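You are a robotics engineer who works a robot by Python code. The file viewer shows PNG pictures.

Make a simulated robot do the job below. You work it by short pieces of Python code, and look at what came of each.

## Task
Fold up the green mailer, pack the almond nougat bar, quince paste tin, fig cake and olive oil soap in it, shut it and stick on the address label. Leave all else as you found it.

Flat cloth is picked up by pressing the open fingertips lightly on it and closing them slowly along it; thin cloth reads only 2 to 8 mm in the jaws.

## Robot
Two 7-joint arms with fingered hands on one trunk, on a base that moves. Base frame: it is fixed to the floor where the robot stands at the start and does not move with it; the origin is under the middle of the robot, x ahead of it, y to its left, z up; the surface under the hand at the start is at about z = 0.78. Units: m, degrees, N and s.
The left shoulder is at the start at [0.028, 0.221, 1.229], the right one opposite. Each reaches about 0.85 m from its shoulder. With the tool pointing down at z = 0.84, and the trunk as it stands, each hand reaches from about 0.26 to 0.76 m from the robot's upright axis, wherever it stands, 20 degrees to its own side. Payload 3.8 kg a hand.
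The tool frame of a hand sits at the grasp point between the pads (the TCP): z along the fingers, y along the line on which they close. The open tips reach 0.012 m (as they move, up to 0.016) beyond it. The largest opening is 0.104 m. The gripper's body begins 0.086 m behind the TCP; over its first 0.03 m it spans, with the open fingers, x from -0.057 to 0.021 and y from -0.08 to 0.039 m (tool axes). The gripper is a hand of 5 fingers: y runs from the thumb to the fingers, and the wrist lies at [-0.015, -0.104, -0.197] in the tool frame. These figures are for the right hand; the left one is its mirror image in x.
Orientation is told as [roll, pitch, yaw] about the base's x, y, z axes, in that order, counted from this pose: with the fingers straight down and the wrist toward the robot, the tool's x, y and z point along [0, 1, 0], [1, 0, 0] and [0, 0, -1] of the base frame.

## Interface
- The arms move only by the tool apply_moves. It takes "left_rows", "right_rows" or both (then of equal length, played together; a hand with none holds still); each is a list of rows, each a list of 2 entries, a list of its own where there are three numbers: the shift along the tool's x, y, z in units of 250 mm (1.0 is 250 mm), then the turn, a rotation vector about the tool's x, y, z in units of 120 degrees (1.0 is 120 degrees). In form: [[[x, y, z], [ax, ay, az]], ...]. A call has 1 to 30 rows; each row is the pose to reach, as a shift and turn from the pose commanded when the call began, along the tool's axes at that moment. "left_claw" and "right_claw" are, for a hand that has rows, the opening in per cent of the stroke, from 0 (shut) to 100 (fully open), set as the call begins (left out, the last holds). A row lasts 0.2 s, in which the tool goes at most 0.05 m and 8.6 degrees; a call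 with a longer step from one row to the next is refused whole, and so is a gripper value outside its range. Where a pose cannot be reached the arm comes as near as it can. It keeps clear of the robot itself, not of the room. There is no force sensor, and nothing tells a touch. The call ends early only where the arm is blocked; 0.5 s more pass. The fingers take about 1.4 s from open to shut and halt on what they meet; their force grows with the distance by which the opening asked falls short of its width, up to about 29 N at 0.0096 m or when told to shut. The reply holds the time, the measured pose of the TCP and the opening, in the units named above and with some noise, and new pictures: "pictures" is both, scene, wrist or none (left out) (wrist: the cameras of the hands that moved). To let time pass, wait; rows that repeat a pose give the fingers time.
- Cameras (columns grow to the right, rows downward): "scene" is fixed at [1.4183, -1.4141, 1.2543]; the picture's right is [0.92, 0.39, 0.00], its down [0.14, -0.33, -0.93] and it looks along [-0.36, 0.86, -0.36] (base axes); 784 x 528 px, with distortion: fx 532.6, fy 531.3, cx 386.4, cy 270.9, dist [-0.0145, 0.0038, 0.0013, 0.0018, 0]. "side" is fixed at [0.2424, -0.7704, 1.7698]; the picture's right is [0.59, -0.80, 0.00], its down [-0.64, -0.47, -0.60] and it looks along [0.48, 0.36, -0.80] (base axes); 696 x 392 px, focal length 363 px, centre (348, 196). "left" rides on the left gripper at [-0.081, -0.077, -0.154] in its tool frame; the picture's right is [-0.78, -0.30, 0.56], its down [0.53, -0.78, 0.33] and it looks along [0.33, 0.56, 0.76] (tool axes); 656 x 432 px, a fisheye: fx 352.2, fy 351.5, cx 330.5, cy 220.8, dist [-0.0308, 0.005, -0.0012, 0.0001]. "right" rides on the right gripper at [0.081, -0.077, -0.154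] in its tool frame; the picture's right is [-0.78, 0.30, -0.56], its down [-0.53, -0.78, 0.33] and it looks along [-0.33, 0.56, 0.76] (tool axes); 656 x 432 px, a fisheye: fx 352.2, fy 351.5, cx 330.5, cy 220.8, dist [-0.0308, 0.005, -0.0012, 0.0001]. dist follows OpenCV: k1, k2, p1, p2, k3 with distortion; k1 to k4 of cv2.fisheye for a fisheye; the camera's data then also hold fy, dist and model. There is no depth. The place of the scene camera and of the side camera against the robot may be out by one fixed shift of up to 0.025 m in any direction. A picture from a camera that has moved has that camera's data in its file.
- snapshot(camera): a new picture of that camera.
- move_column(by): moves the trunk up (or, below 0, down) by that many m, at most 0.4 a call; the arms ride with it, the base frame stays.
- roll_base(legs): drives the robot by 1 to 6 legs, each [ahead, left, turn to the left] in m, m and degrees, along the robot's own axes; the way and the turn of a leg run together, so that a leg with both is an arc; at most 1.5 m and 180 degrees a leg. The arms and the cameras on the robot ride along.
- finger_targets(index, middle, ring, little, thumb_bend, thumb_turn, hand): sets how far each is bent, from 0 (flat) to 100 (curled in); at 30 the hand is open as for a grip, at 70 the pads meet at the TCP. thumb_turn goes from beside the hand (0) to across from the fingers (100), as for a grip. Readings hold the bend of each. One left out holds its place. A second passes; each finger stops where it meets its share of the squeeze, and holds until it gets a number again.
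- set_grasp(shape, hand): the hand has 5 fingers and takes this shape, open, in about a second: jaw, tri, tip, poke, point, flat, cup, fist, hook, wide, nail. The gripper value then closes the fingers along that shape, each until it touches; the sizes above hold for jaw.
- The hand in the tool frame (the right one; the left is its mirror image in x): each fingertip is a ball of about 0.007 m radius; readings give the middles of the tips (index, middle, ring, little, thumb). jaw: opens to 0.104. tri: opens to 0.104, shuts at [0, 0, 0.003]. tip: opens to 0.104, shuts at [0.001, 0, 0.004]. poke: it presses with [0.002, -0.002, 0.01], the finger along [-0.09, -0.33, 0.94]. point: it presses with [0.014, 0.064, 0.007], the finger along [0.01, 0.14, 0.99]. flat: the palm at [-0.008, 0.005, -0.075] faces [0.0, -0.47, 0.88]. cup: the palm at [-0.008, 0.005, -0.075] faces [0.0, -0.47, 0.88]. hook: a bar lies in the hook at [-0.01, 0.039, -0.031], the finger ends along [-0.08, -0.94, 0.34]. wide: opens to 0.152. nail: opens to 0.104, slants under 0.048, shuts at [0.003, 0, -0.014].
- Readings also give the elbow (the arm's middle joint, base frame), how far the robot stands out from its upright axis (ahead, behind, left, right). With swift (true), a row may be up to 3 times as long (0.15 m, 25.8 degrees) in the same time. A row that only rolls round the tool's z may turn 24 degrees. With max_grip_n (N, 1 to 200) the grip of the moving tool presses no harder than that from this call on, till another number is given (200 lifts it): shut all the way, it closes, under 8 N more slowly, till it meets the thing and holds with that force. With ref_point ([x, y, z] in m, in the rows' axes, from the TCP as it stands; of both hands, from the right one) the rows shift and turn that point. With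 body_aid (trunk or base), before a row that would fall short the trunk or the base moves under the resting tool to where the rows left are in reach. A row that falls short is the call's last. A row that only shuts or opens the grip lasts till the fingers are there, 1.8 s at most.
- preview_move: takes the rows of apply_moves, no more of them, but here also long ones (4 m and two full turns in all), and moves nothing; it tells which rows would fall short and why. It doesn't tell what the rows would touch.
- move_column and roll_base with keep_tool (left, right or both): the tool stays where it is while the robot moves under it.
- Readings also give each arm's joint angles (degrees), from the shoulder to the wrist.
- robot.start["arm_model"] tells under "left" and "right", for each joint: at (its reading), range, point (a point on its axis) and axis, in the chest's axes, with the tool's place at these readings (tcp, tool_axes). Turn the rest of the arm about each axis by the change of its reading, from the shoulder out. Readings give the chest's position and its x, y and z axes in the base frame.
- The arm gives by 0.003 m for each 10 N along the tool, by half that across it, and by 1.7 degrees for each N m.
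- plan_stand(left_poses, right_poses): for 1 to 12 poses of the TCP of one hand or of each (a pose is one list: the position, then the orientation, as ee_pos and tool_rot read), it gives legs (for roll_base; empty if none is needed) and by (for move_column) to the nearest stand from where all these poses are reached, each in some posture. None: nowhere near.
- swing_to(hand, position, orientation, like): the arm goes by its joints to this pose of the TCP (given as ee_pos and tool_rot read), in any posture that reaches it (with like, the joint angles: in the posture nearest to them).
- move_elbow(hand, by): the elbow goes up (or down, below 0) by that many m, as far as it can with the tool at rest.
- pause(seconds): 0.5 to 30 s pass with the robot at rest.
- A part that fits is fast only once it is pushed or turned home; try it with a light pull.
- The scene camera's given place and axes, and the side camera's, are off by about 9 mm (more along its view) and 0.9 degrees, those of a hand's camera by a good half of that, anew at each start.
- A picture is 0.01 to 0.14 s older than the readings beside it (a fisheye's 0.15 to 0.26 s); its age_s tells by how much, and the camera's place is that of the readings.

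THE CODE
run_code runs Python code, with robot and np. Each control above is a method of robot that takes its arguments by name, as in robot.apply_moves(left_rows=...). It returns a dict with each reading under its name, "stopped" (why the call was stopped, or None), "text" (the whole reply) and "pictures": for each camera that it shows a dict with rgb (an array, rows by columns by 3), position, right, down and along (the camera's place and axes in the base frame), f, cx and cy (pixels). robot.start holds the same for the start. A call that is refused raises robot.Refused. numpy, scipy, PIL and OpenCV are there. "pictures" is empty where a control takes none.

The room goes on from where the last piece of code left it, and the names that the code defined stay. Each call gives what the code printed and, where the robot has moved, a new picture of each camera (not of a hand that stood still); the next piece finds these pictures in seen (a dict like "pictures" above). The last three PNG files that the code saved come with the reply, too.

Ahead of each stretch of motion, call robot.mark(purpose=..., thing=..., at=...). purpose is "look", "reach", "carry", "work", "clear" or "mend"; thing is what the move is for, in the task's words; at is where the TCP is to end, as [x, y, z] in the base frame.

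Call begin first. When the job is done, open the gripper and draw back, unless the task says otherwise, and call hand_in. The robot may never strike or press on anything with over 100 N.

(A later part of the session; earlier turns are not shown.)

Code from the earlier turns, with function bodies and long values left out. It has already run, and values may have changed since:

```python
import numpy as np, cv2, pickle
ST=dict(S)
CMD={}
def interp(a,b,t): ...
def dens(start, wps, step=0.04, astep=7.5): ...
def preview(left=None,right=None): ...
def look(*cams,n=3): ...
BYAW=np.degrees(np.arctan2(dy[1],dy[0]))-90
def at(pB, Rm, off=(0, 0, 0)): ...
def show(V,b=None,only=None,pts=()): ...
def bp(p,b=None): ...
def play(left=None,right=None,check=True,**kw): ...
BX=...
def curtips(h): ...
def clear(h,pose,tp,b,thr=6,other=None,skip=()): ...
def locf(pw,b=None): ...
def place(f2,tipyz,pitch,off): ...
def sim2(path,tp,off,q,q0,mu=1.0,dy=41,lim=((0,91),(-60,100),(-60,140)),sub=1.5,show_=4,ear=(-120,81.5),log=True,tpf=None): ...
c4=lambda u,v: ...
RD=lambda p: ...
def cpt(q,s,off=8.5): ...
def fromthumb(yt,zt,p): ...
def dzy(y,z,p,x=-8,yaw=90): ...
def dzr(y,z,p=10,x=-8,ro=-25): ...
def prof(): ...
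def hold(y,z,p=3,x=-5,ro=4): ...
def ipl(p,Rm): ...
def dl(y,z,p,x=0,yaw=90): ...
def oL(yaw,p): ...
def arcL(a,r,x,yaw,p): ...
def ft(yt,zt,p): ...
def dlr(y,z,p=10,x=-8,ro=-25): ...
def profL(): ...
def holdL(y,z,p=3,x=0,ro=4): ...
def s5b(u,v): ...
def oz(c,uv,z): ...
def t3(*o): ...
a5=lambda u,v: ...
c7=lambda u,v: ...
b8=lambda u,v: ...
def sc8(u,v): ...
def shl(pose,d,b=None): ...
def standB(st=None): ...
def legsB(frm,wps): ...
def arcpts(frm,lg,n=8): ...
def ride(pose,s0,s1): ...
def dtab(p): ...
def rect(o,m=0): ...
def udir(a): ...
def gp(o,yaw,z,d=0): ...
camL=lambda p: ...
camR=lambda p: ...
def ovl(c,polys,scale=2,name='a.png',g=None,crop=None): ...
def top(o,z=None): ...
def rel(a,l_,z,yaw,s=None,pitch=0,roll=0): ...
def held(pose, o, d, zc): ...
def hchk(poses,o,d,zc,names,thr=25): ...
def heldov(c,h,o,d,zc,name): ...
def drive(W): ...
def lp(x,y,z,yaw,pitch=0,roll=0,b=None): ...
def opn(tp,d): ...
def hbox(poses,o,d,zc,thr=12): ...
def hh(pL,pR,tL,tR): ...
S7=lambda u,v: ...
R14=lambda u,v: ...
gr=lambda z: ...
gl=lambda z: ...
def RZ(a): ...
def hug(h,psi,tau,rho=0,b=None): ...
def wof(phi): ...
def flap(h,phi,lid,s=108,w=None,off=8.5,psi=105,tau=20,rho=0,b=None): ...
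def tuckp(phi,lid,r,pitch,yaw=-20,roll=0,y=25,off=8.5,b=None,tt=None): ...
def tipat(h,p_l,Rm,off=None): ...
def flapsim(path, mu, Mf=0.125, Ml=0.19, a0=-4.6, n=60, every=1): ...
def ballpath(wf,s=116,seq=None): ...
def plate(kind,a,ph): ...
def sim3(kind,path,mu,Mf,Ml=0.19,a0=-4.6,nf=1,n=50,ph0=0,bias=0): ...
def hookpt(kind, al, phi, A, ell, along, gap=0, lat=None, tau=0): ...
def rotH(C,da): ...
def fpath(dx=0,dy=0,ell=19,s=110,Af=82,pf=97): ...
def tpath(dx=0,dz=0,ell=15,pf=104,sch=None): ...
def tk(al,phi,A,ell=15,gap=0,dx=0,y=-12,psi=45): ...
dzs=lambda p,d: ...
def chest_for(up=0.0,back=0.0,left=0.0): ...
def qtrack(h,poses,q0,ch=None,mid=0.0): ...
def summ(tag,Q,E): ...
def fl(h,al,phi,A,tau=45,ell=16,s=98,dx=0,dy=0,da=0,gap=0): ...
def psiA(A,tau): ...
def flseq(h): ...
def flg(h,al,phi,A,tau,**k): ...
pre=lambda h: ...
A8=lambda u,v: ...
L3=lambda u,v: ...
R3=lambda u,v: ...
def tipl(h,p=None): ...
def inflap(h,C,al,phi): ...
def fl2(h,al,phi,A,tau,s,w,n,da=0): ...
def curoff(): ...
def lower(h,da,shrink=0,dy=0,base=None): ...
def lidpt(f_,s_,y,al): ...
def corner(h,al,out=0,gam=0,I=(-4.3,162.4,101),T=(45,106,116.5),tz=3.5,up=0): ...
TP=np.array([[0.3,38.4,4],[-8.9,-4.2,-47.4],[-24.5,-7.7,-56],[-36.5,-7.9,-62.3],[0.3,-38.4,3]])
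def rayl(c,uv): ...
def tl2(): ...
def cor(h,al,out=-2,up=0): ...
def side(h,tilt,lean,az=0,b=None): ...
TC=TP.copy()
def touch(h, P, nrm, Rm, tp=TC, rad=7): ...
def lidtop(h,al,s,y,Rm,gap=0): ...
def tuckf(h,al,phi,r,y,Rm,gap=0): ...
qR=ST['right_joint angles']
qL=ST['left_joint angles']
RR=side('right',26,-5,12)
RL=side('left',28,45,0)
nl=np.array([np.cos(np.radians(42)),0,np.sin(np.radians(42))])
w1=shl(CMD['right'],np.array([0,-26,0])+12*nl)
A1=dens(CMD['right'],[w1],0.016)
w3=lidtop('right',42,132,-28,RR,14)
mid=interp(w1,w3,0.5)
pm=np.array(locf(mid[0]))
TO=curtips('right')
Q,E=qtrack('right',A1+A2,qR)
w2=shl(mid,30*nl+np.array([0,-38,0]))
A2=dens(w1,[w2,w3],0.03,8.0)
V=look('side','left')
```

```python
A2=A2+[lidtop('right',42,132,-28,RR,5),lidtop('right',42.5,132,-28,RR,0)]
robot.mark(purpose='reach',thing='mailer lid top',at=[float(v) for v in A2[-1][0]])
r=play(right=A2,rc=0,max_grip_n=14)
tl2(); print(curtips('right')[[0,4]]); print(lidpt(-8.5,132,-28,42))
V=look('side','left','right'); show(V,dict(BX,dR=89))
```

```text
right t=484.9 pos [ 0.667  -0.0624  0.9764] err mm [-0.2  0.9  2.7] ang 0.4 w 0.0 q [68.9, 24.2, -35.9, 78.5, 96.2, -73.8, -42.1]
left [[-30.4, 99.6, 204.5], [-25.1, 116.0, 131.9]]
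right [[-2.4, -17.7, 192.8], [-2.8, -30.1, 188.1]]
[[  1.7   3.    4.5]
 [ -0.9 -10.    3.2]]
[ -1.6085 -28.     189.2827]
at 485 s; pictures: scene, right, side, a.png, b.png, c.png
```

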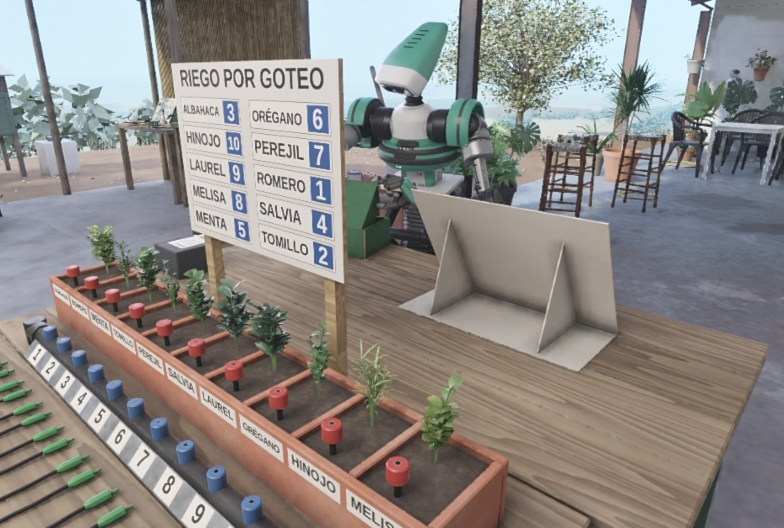

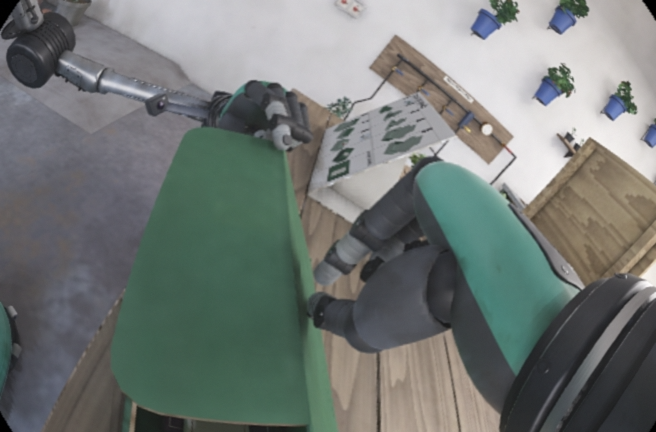

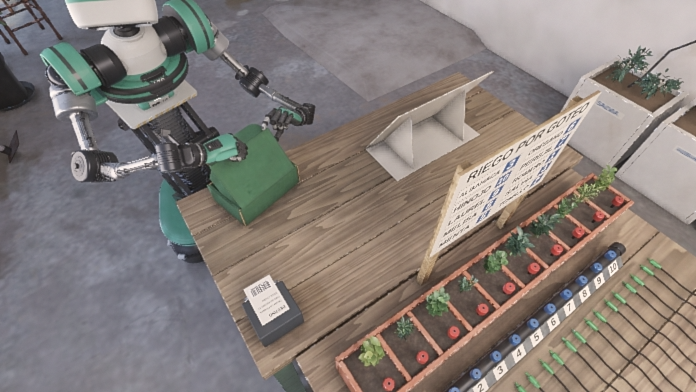

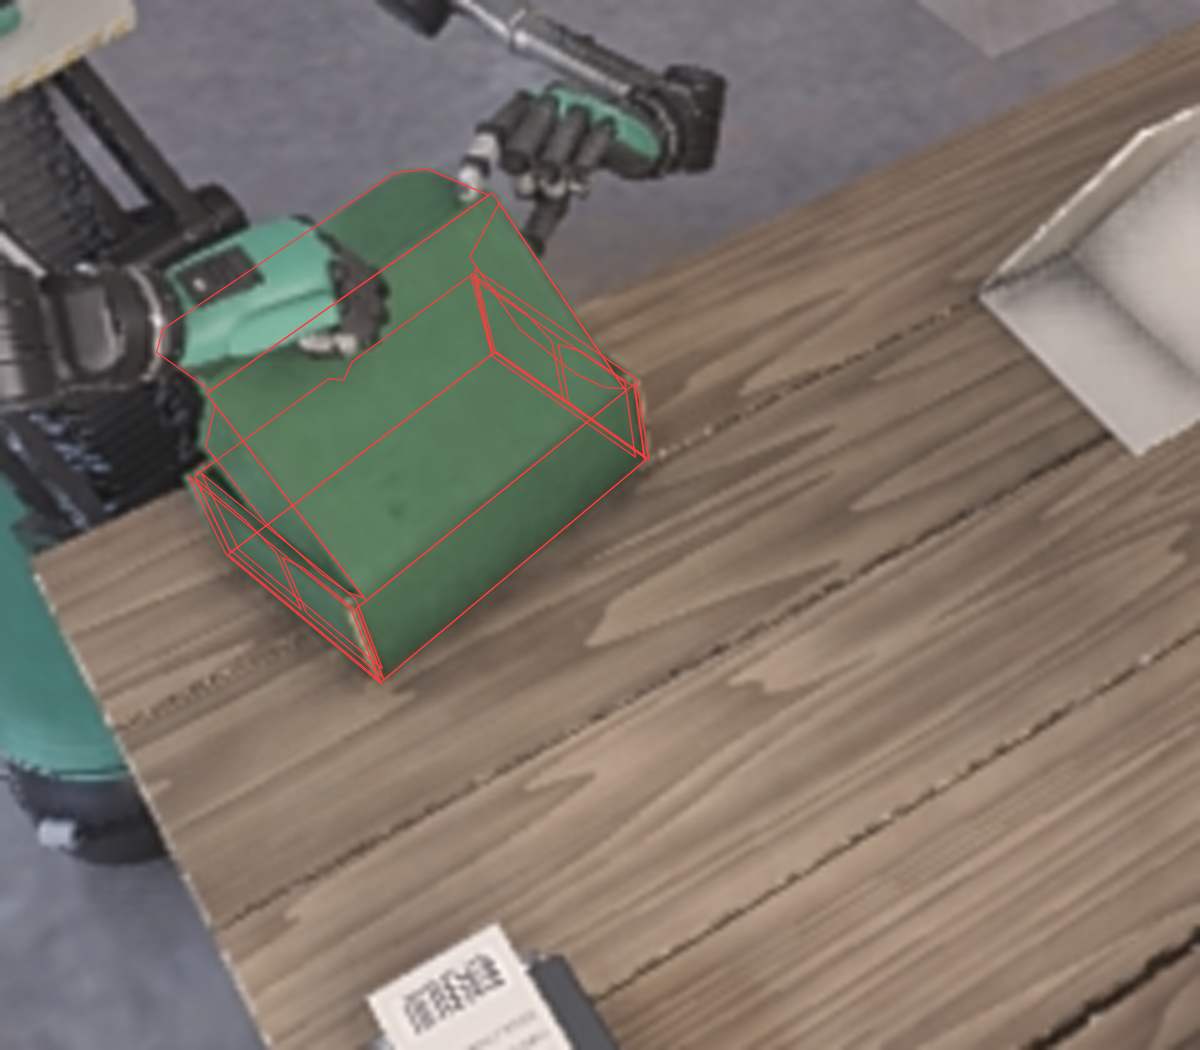

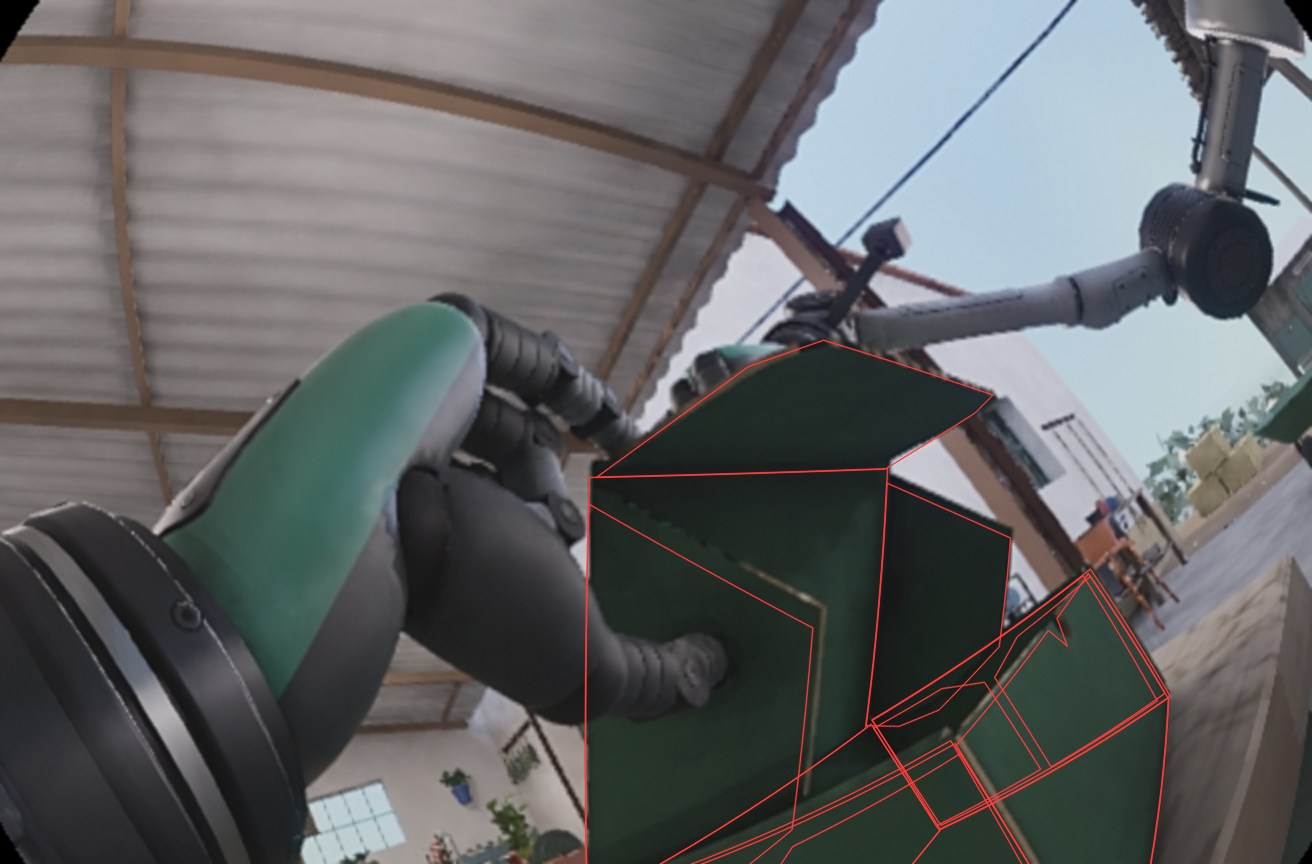

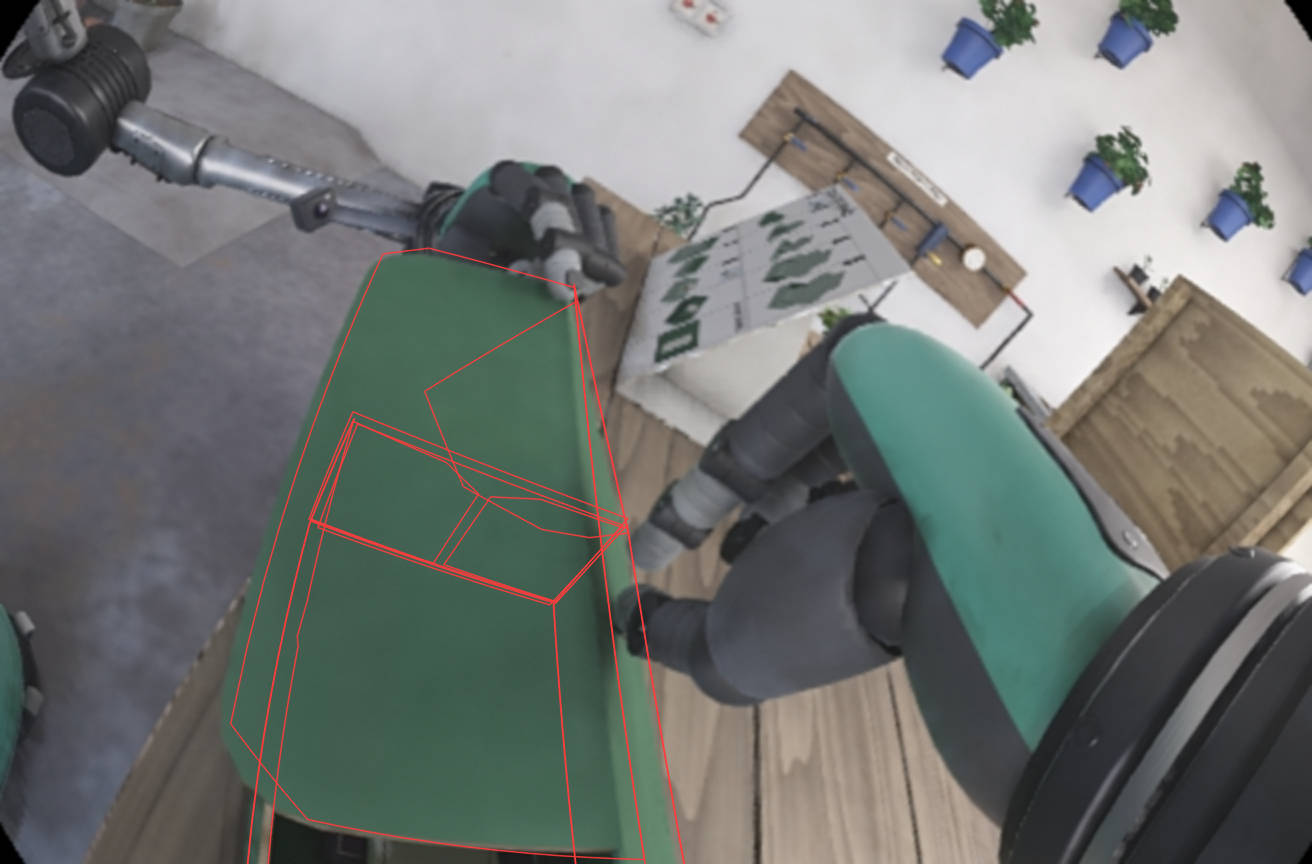

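```python
BX.update(lid=43,dR=89,dL=89,tuck=59)
w1=shl(CMD['left'],np.array([0,26,0])+12*nl)
B1=dens(CMD['left'],[w1],0.016)
w3=tuckf('left',42,59,58,22,RL,16)
mid=interp(w1,w3,0.5); print(np.round(locf(mid[0])), np.round(locf(w1[0])), np.round(locf(w3[0])))
w2=shl(mid,(0,42,34))
B2=dens(w1,[w2,w3],0.03,8.0)
TO=curtips('left')
for i,p in enumerate(B1+B2):
    k=np.clip((i-len(B1))/6,0,1); tp=TO*(1-k)+TC*k
    print(i,clear('left',p,tp,BX,10),round(hh(p,CMD['right'],tp,TC)))
Q,E=qtrack('left',B1+B2,ST['left_joint angles']); summ('L',Q,E)
print(preview(left=B1+B2)[:60])
```

```text
[-54.  76. 196.] [-18. 137. 175.] [-89.  16. 216.]
0 {'indexT/lid': 3, 'indexT/tuck': 3, 'thumbT/dL': 7, 'index2/lid': 8, 'index2/tuck': 9} 111
1 {} 121
2 {} 115
3 {} 112
4 {} 110
5 {} 111
6 {} 95
7 {} 83
8 {} 77
9 {} 76
L err 0.000 q4max 122 q5 89..141 q6 -73..-49 q7 -95..-68 maxstep 12
every row is in reach
left fingertips at the last pose, as n
at 485 s; pictures: scene, side
```

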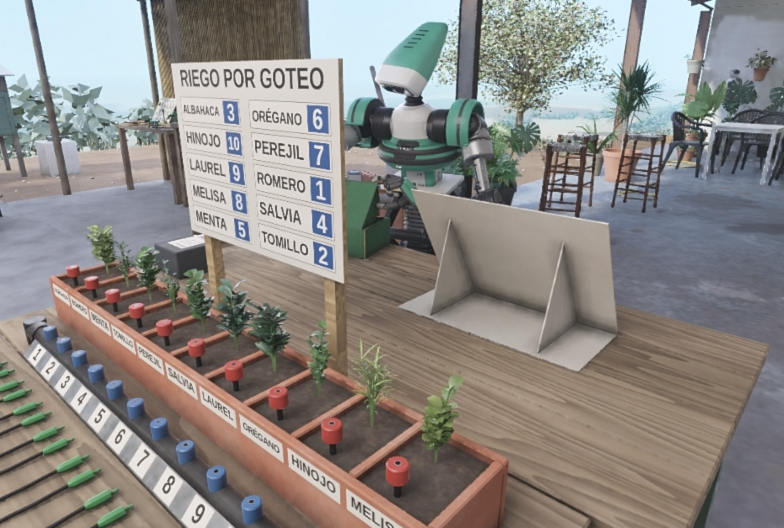

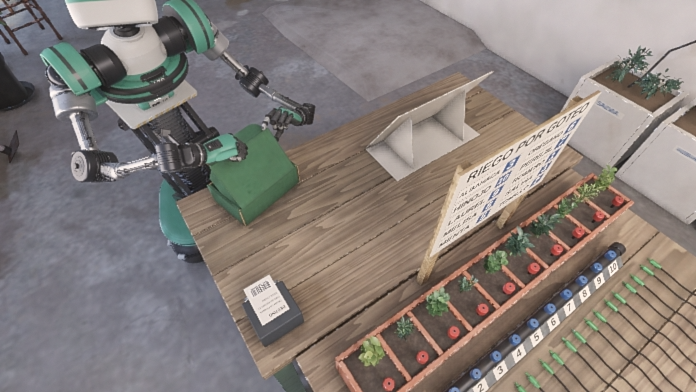

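```python
B3=[tuckf('left',42,59,58,22,RL,4)]+[tuckf('left',42,ph,58,22,RL) for ph in (66,74,82,90)]
robot.mark(purpose='reach',thing='mailer tuck flap',at=[float(v) for v in w3[0]])
r=play(left=B1,verbose=False)
r=play(left=B2,lc=0,max_grip_n=14)
print(curtips('left')[[0,4]])
if ST.get('stopped') is None and abs(curtips('left')[4][1])<14:
    robot.mark(purpose='work',thing='mailer tuck flap',at=[float(v) for v in B3[-1][0]])
    r=play(left=B3)
tl2()
V=look('side','left','right'); show(V,dict(BX,tuck=90))
```

```text
left t=488.7 pos [0.7107 0.0235 0.9971] err mm [-0.2  0.4 -0.2] ang 0.4 w 0.005 q [48.3, 45.4, -30.8, 122.9, 88.1, -50.1, -67.6]
[[  2.8   8.2   5.1]
 [  0.1 -15.3   3.2]]
left [[-91.2, 6.5, 213.6], [-82.7, 28.2, 209.0]]
right [[-2.2, -19.1, 191.1], [2.5, -28.1, 188.0]]
at 491 s; pictures: scene, left, side, a.png, b.png, c.png
```

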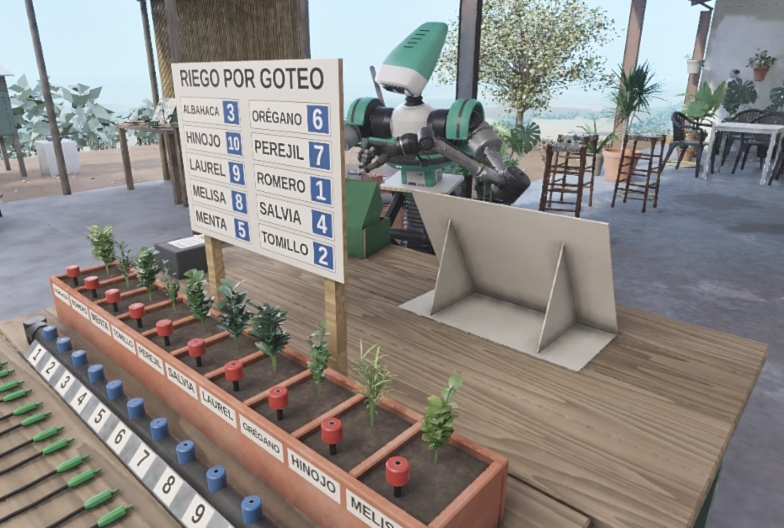

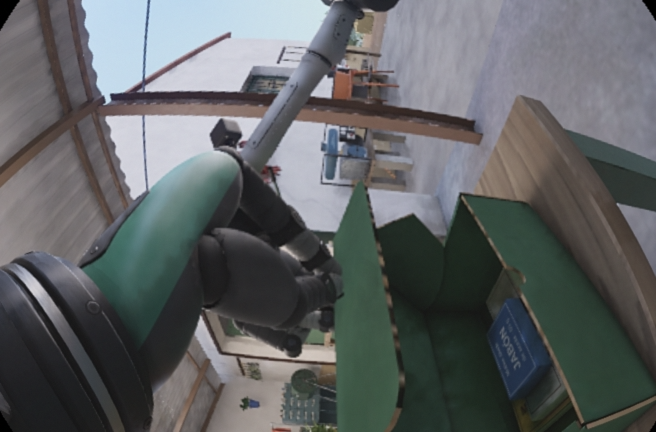

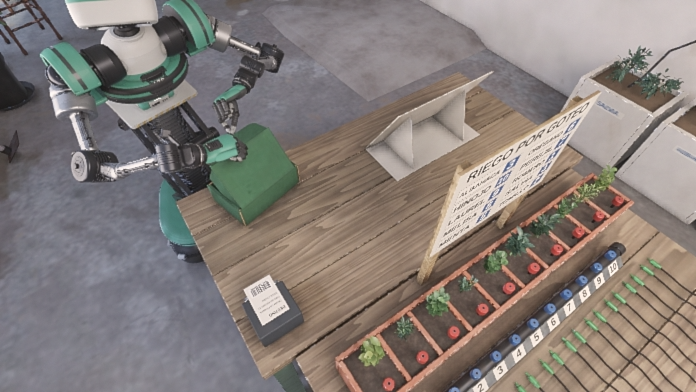

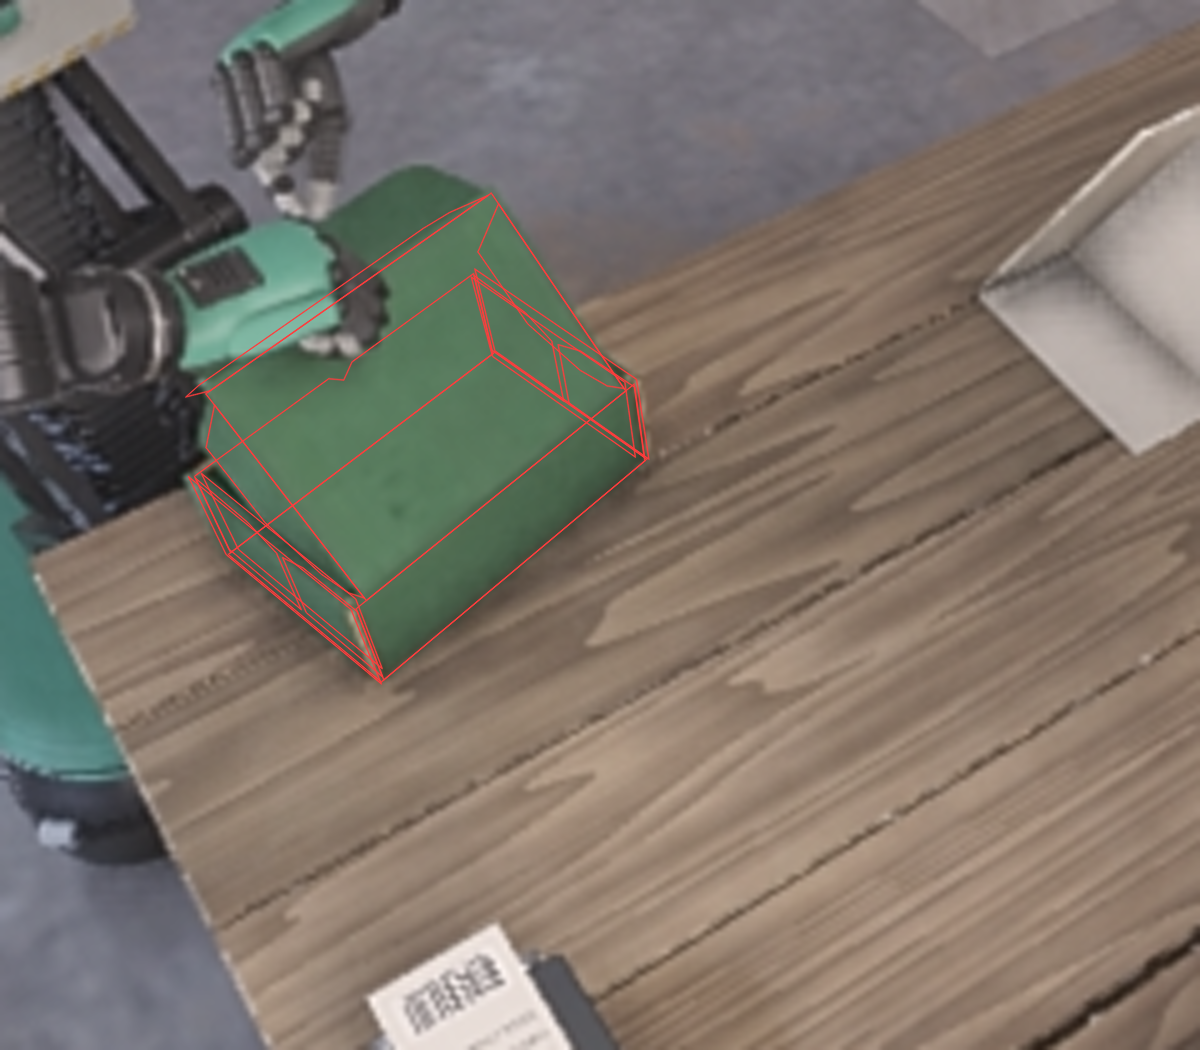

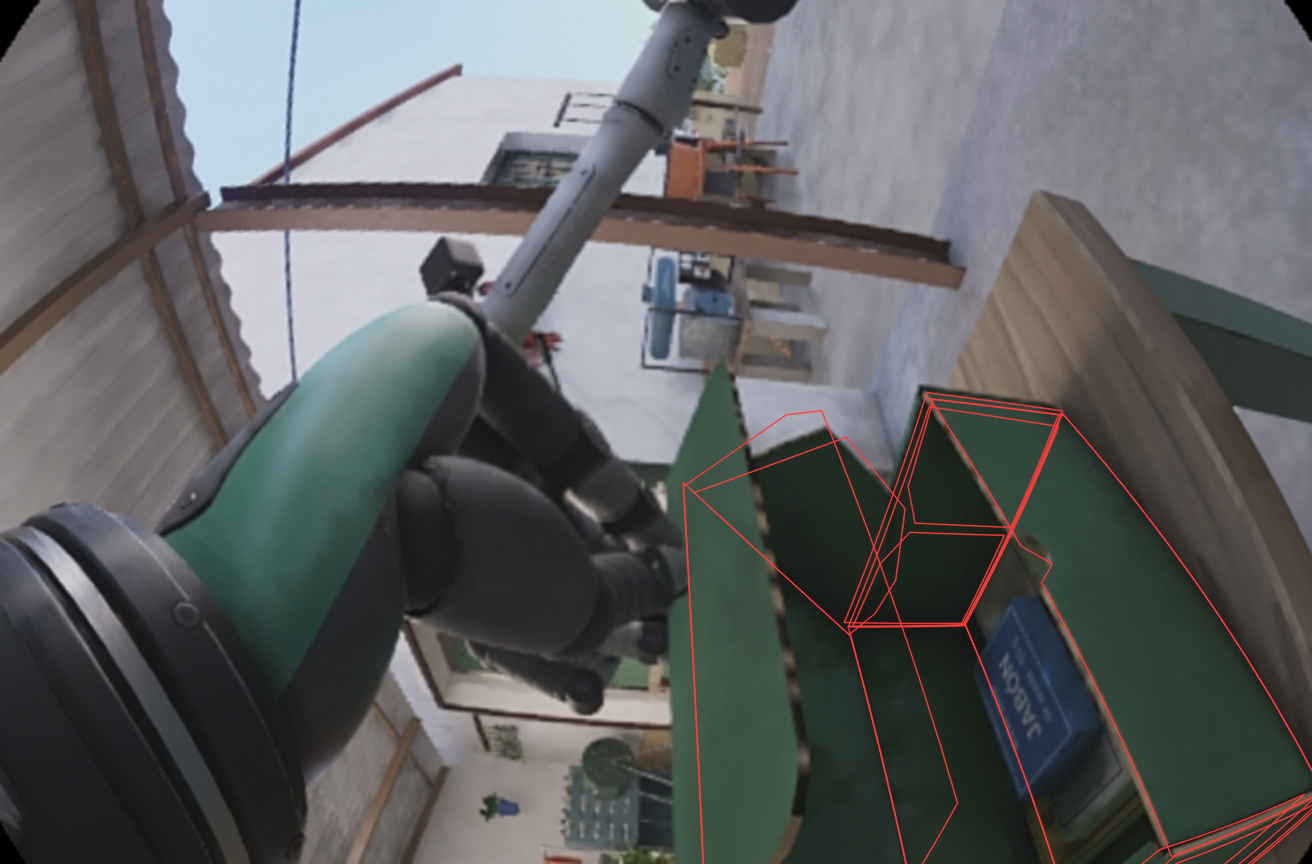

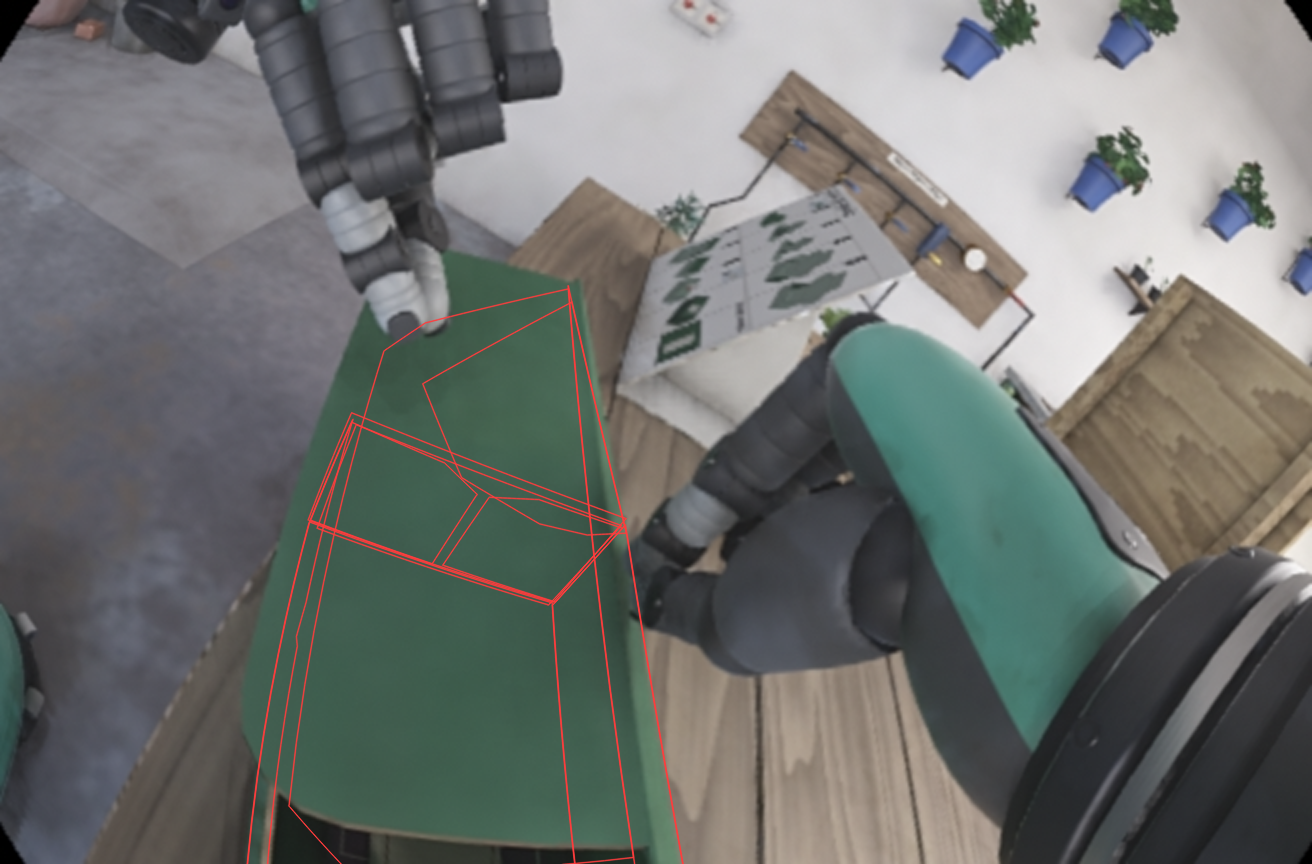

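```python
B3=[tuckf('left',41,59,58,22,RL,4)]+[tuckf('left',42,ph,58,22,RL) for ph in (66,75,84,92)]
robot.mark(purpose='work',thing='mailer tuck flap',at=[float(v) for v in B3[-1][0]])
r=play(left=B3)
tl2(); print(curtips('left')[[0,4]],curtips('right')[[0,4]])
V=look('side','left','right'); show(V,dict(BX,tuck=90))
```

```text
left t=493.2 pos [0.7102 0.0098 0.952 ] err mm [0.1 0.7 1.8] ang 0.1 w 0.0003 q [43.1, 44.3, -32.0, 119.2, 89.0, -47.1, -76.0]
left [[-76.0, 13.0, 168.0], [-71.5, 20.9, 168.9]]
right [[-2.7, -19.3, 191.7], [0.3, -29.6, 188.6]]
[[ 2.1  2.   3.5]
 [-1.7 -6.2  2. ]] [[ 1.4  2.4  4.3]
 [-3.9 -7.3  2.5]]
at 496 s; pictures: scene, left, side, a.png, b.png, c.png
```

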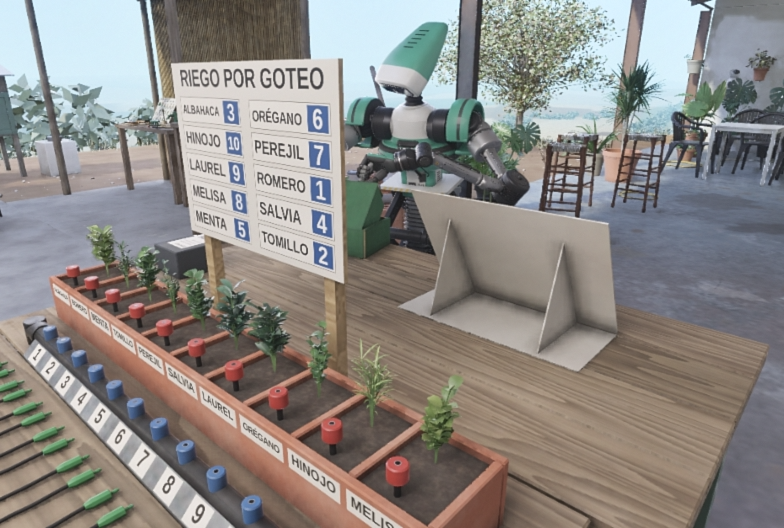

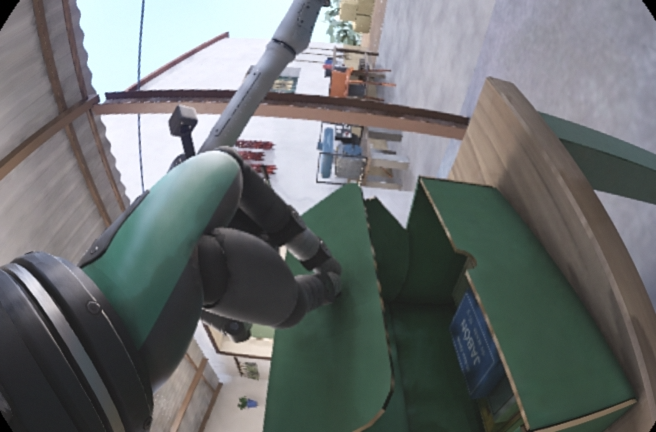

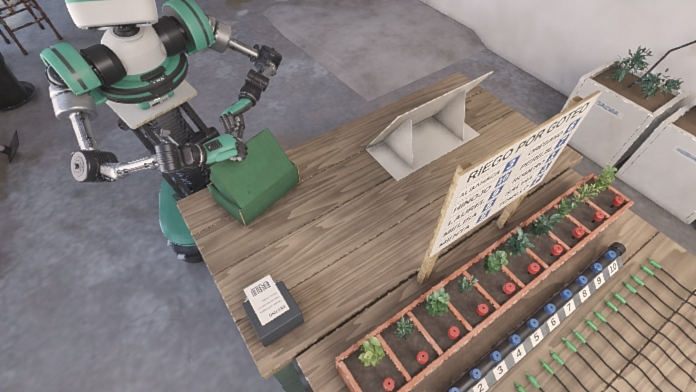

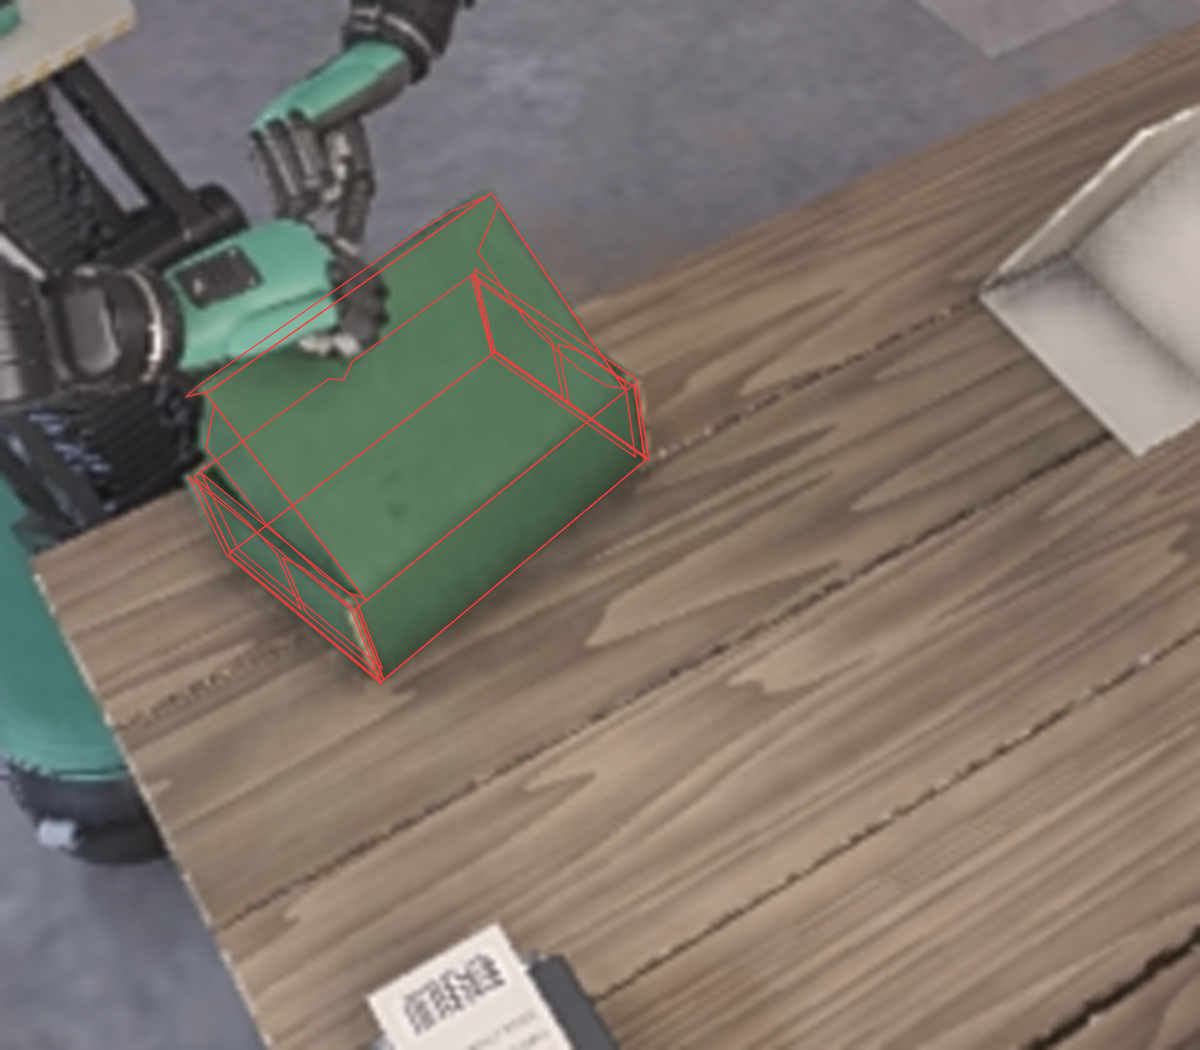

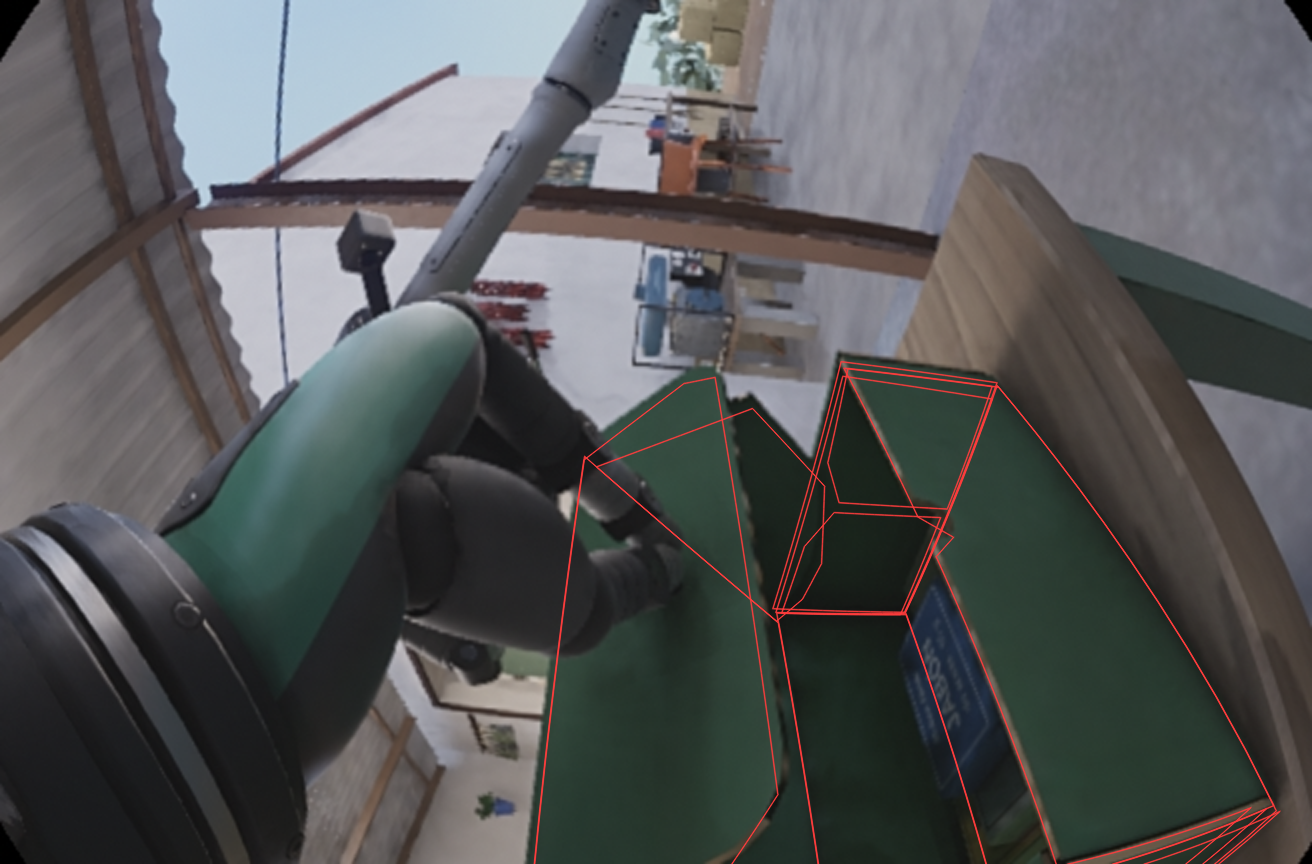

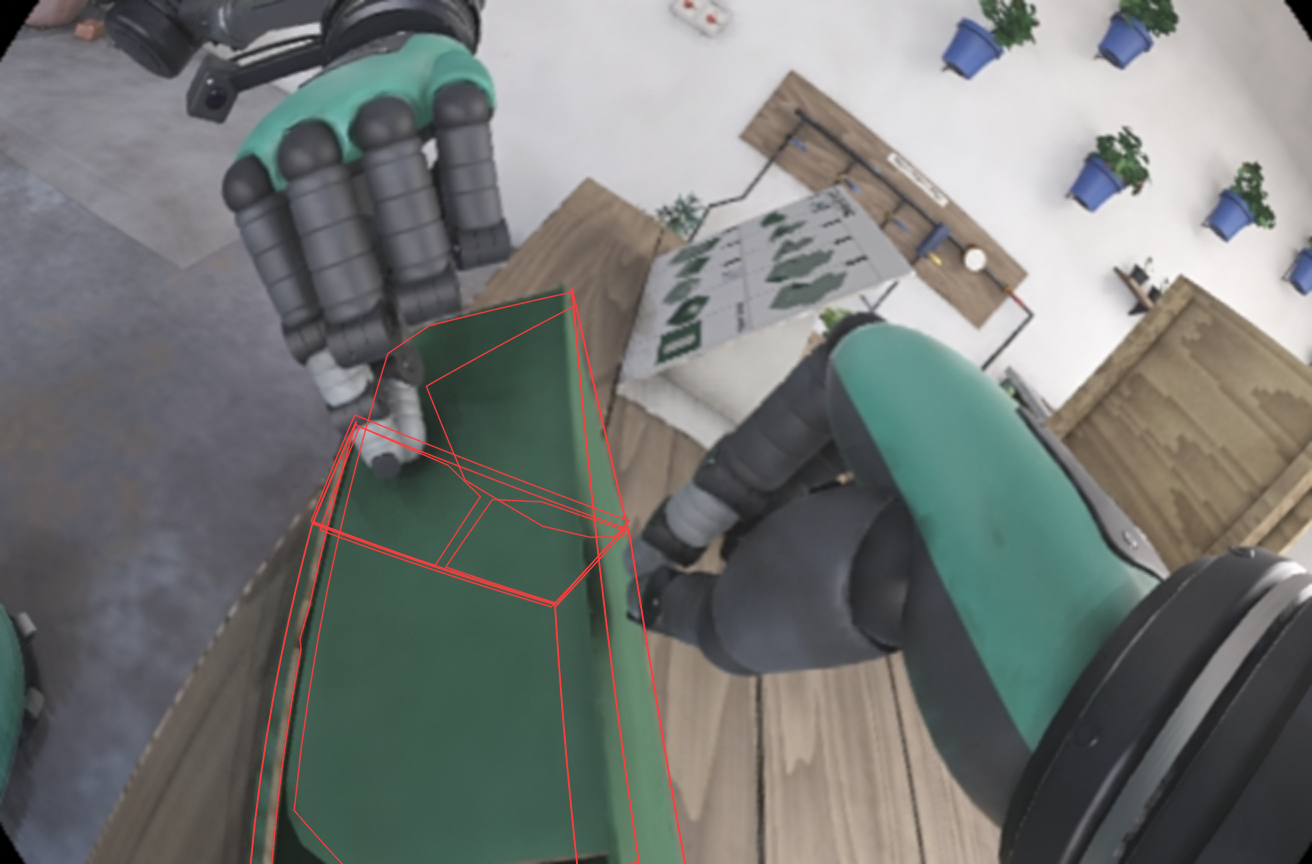

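```python
TC2=TC.copy(); TC2[0]=(1.5,2.5,3.8); TC2[4]=(-2,-6.5,2.2)
seq=[(44,98),(47,103),(51,106),(55,108)]
L_=[tuckf('left',a,ph,57,22,RL) for a,ph in seq]; R_=[lidtop('right',a+0.5,132,-28,RR) for a,ph in seq]
print([round(hh(a,b_,TC,TC)) for a,b_ in zip(L_,R_)])
robot.mark(purpose='work',thing='mailer lid and tuck flap',at=[float(v) for v in L_[-1][0]])
r=play(left=L_,right=R_)
tl2(); print(curtips('left')[[0,4]],curtips('right')[[0,4]])
V=look('side','left','right'); show(V,dict(BX,lid=55.5,tuck=105))
```

```text
[65, 61, 56, 52]
left t=497.7 pos [0.71   0.0139 0.9094] err mm [-0.1  4.4  3.3] ang 0.2 w 0.0003 q [38.2, 44.7, -33.9, 117.6, 89.5, -43.1, -82.4]
right t=497.7 pos [ 0.668  -0.0412  0.9524] err mm [-0.4  1.1 -0. ] ang 0.3 w 0.0 q [63.2, 27.0, -35.6, 85.5, 95.6, -71.4, -41.1]
left [[-80.1, 12.6, 125.4], [-76.0, 19.1, 126.7]]
right [[-23.6, -18.0, 169.2], [-20.5, -28.9, 165.7]]
[[ 2.1  2.   3.5]
 [-1.7 -4.7  2.2]] [[ 1.7  3.1  4.1]
 [-3.9 -7.3  2.5]]
at 500 s; pictures: scene, right, left, side, a.png, b.png, c.png
```

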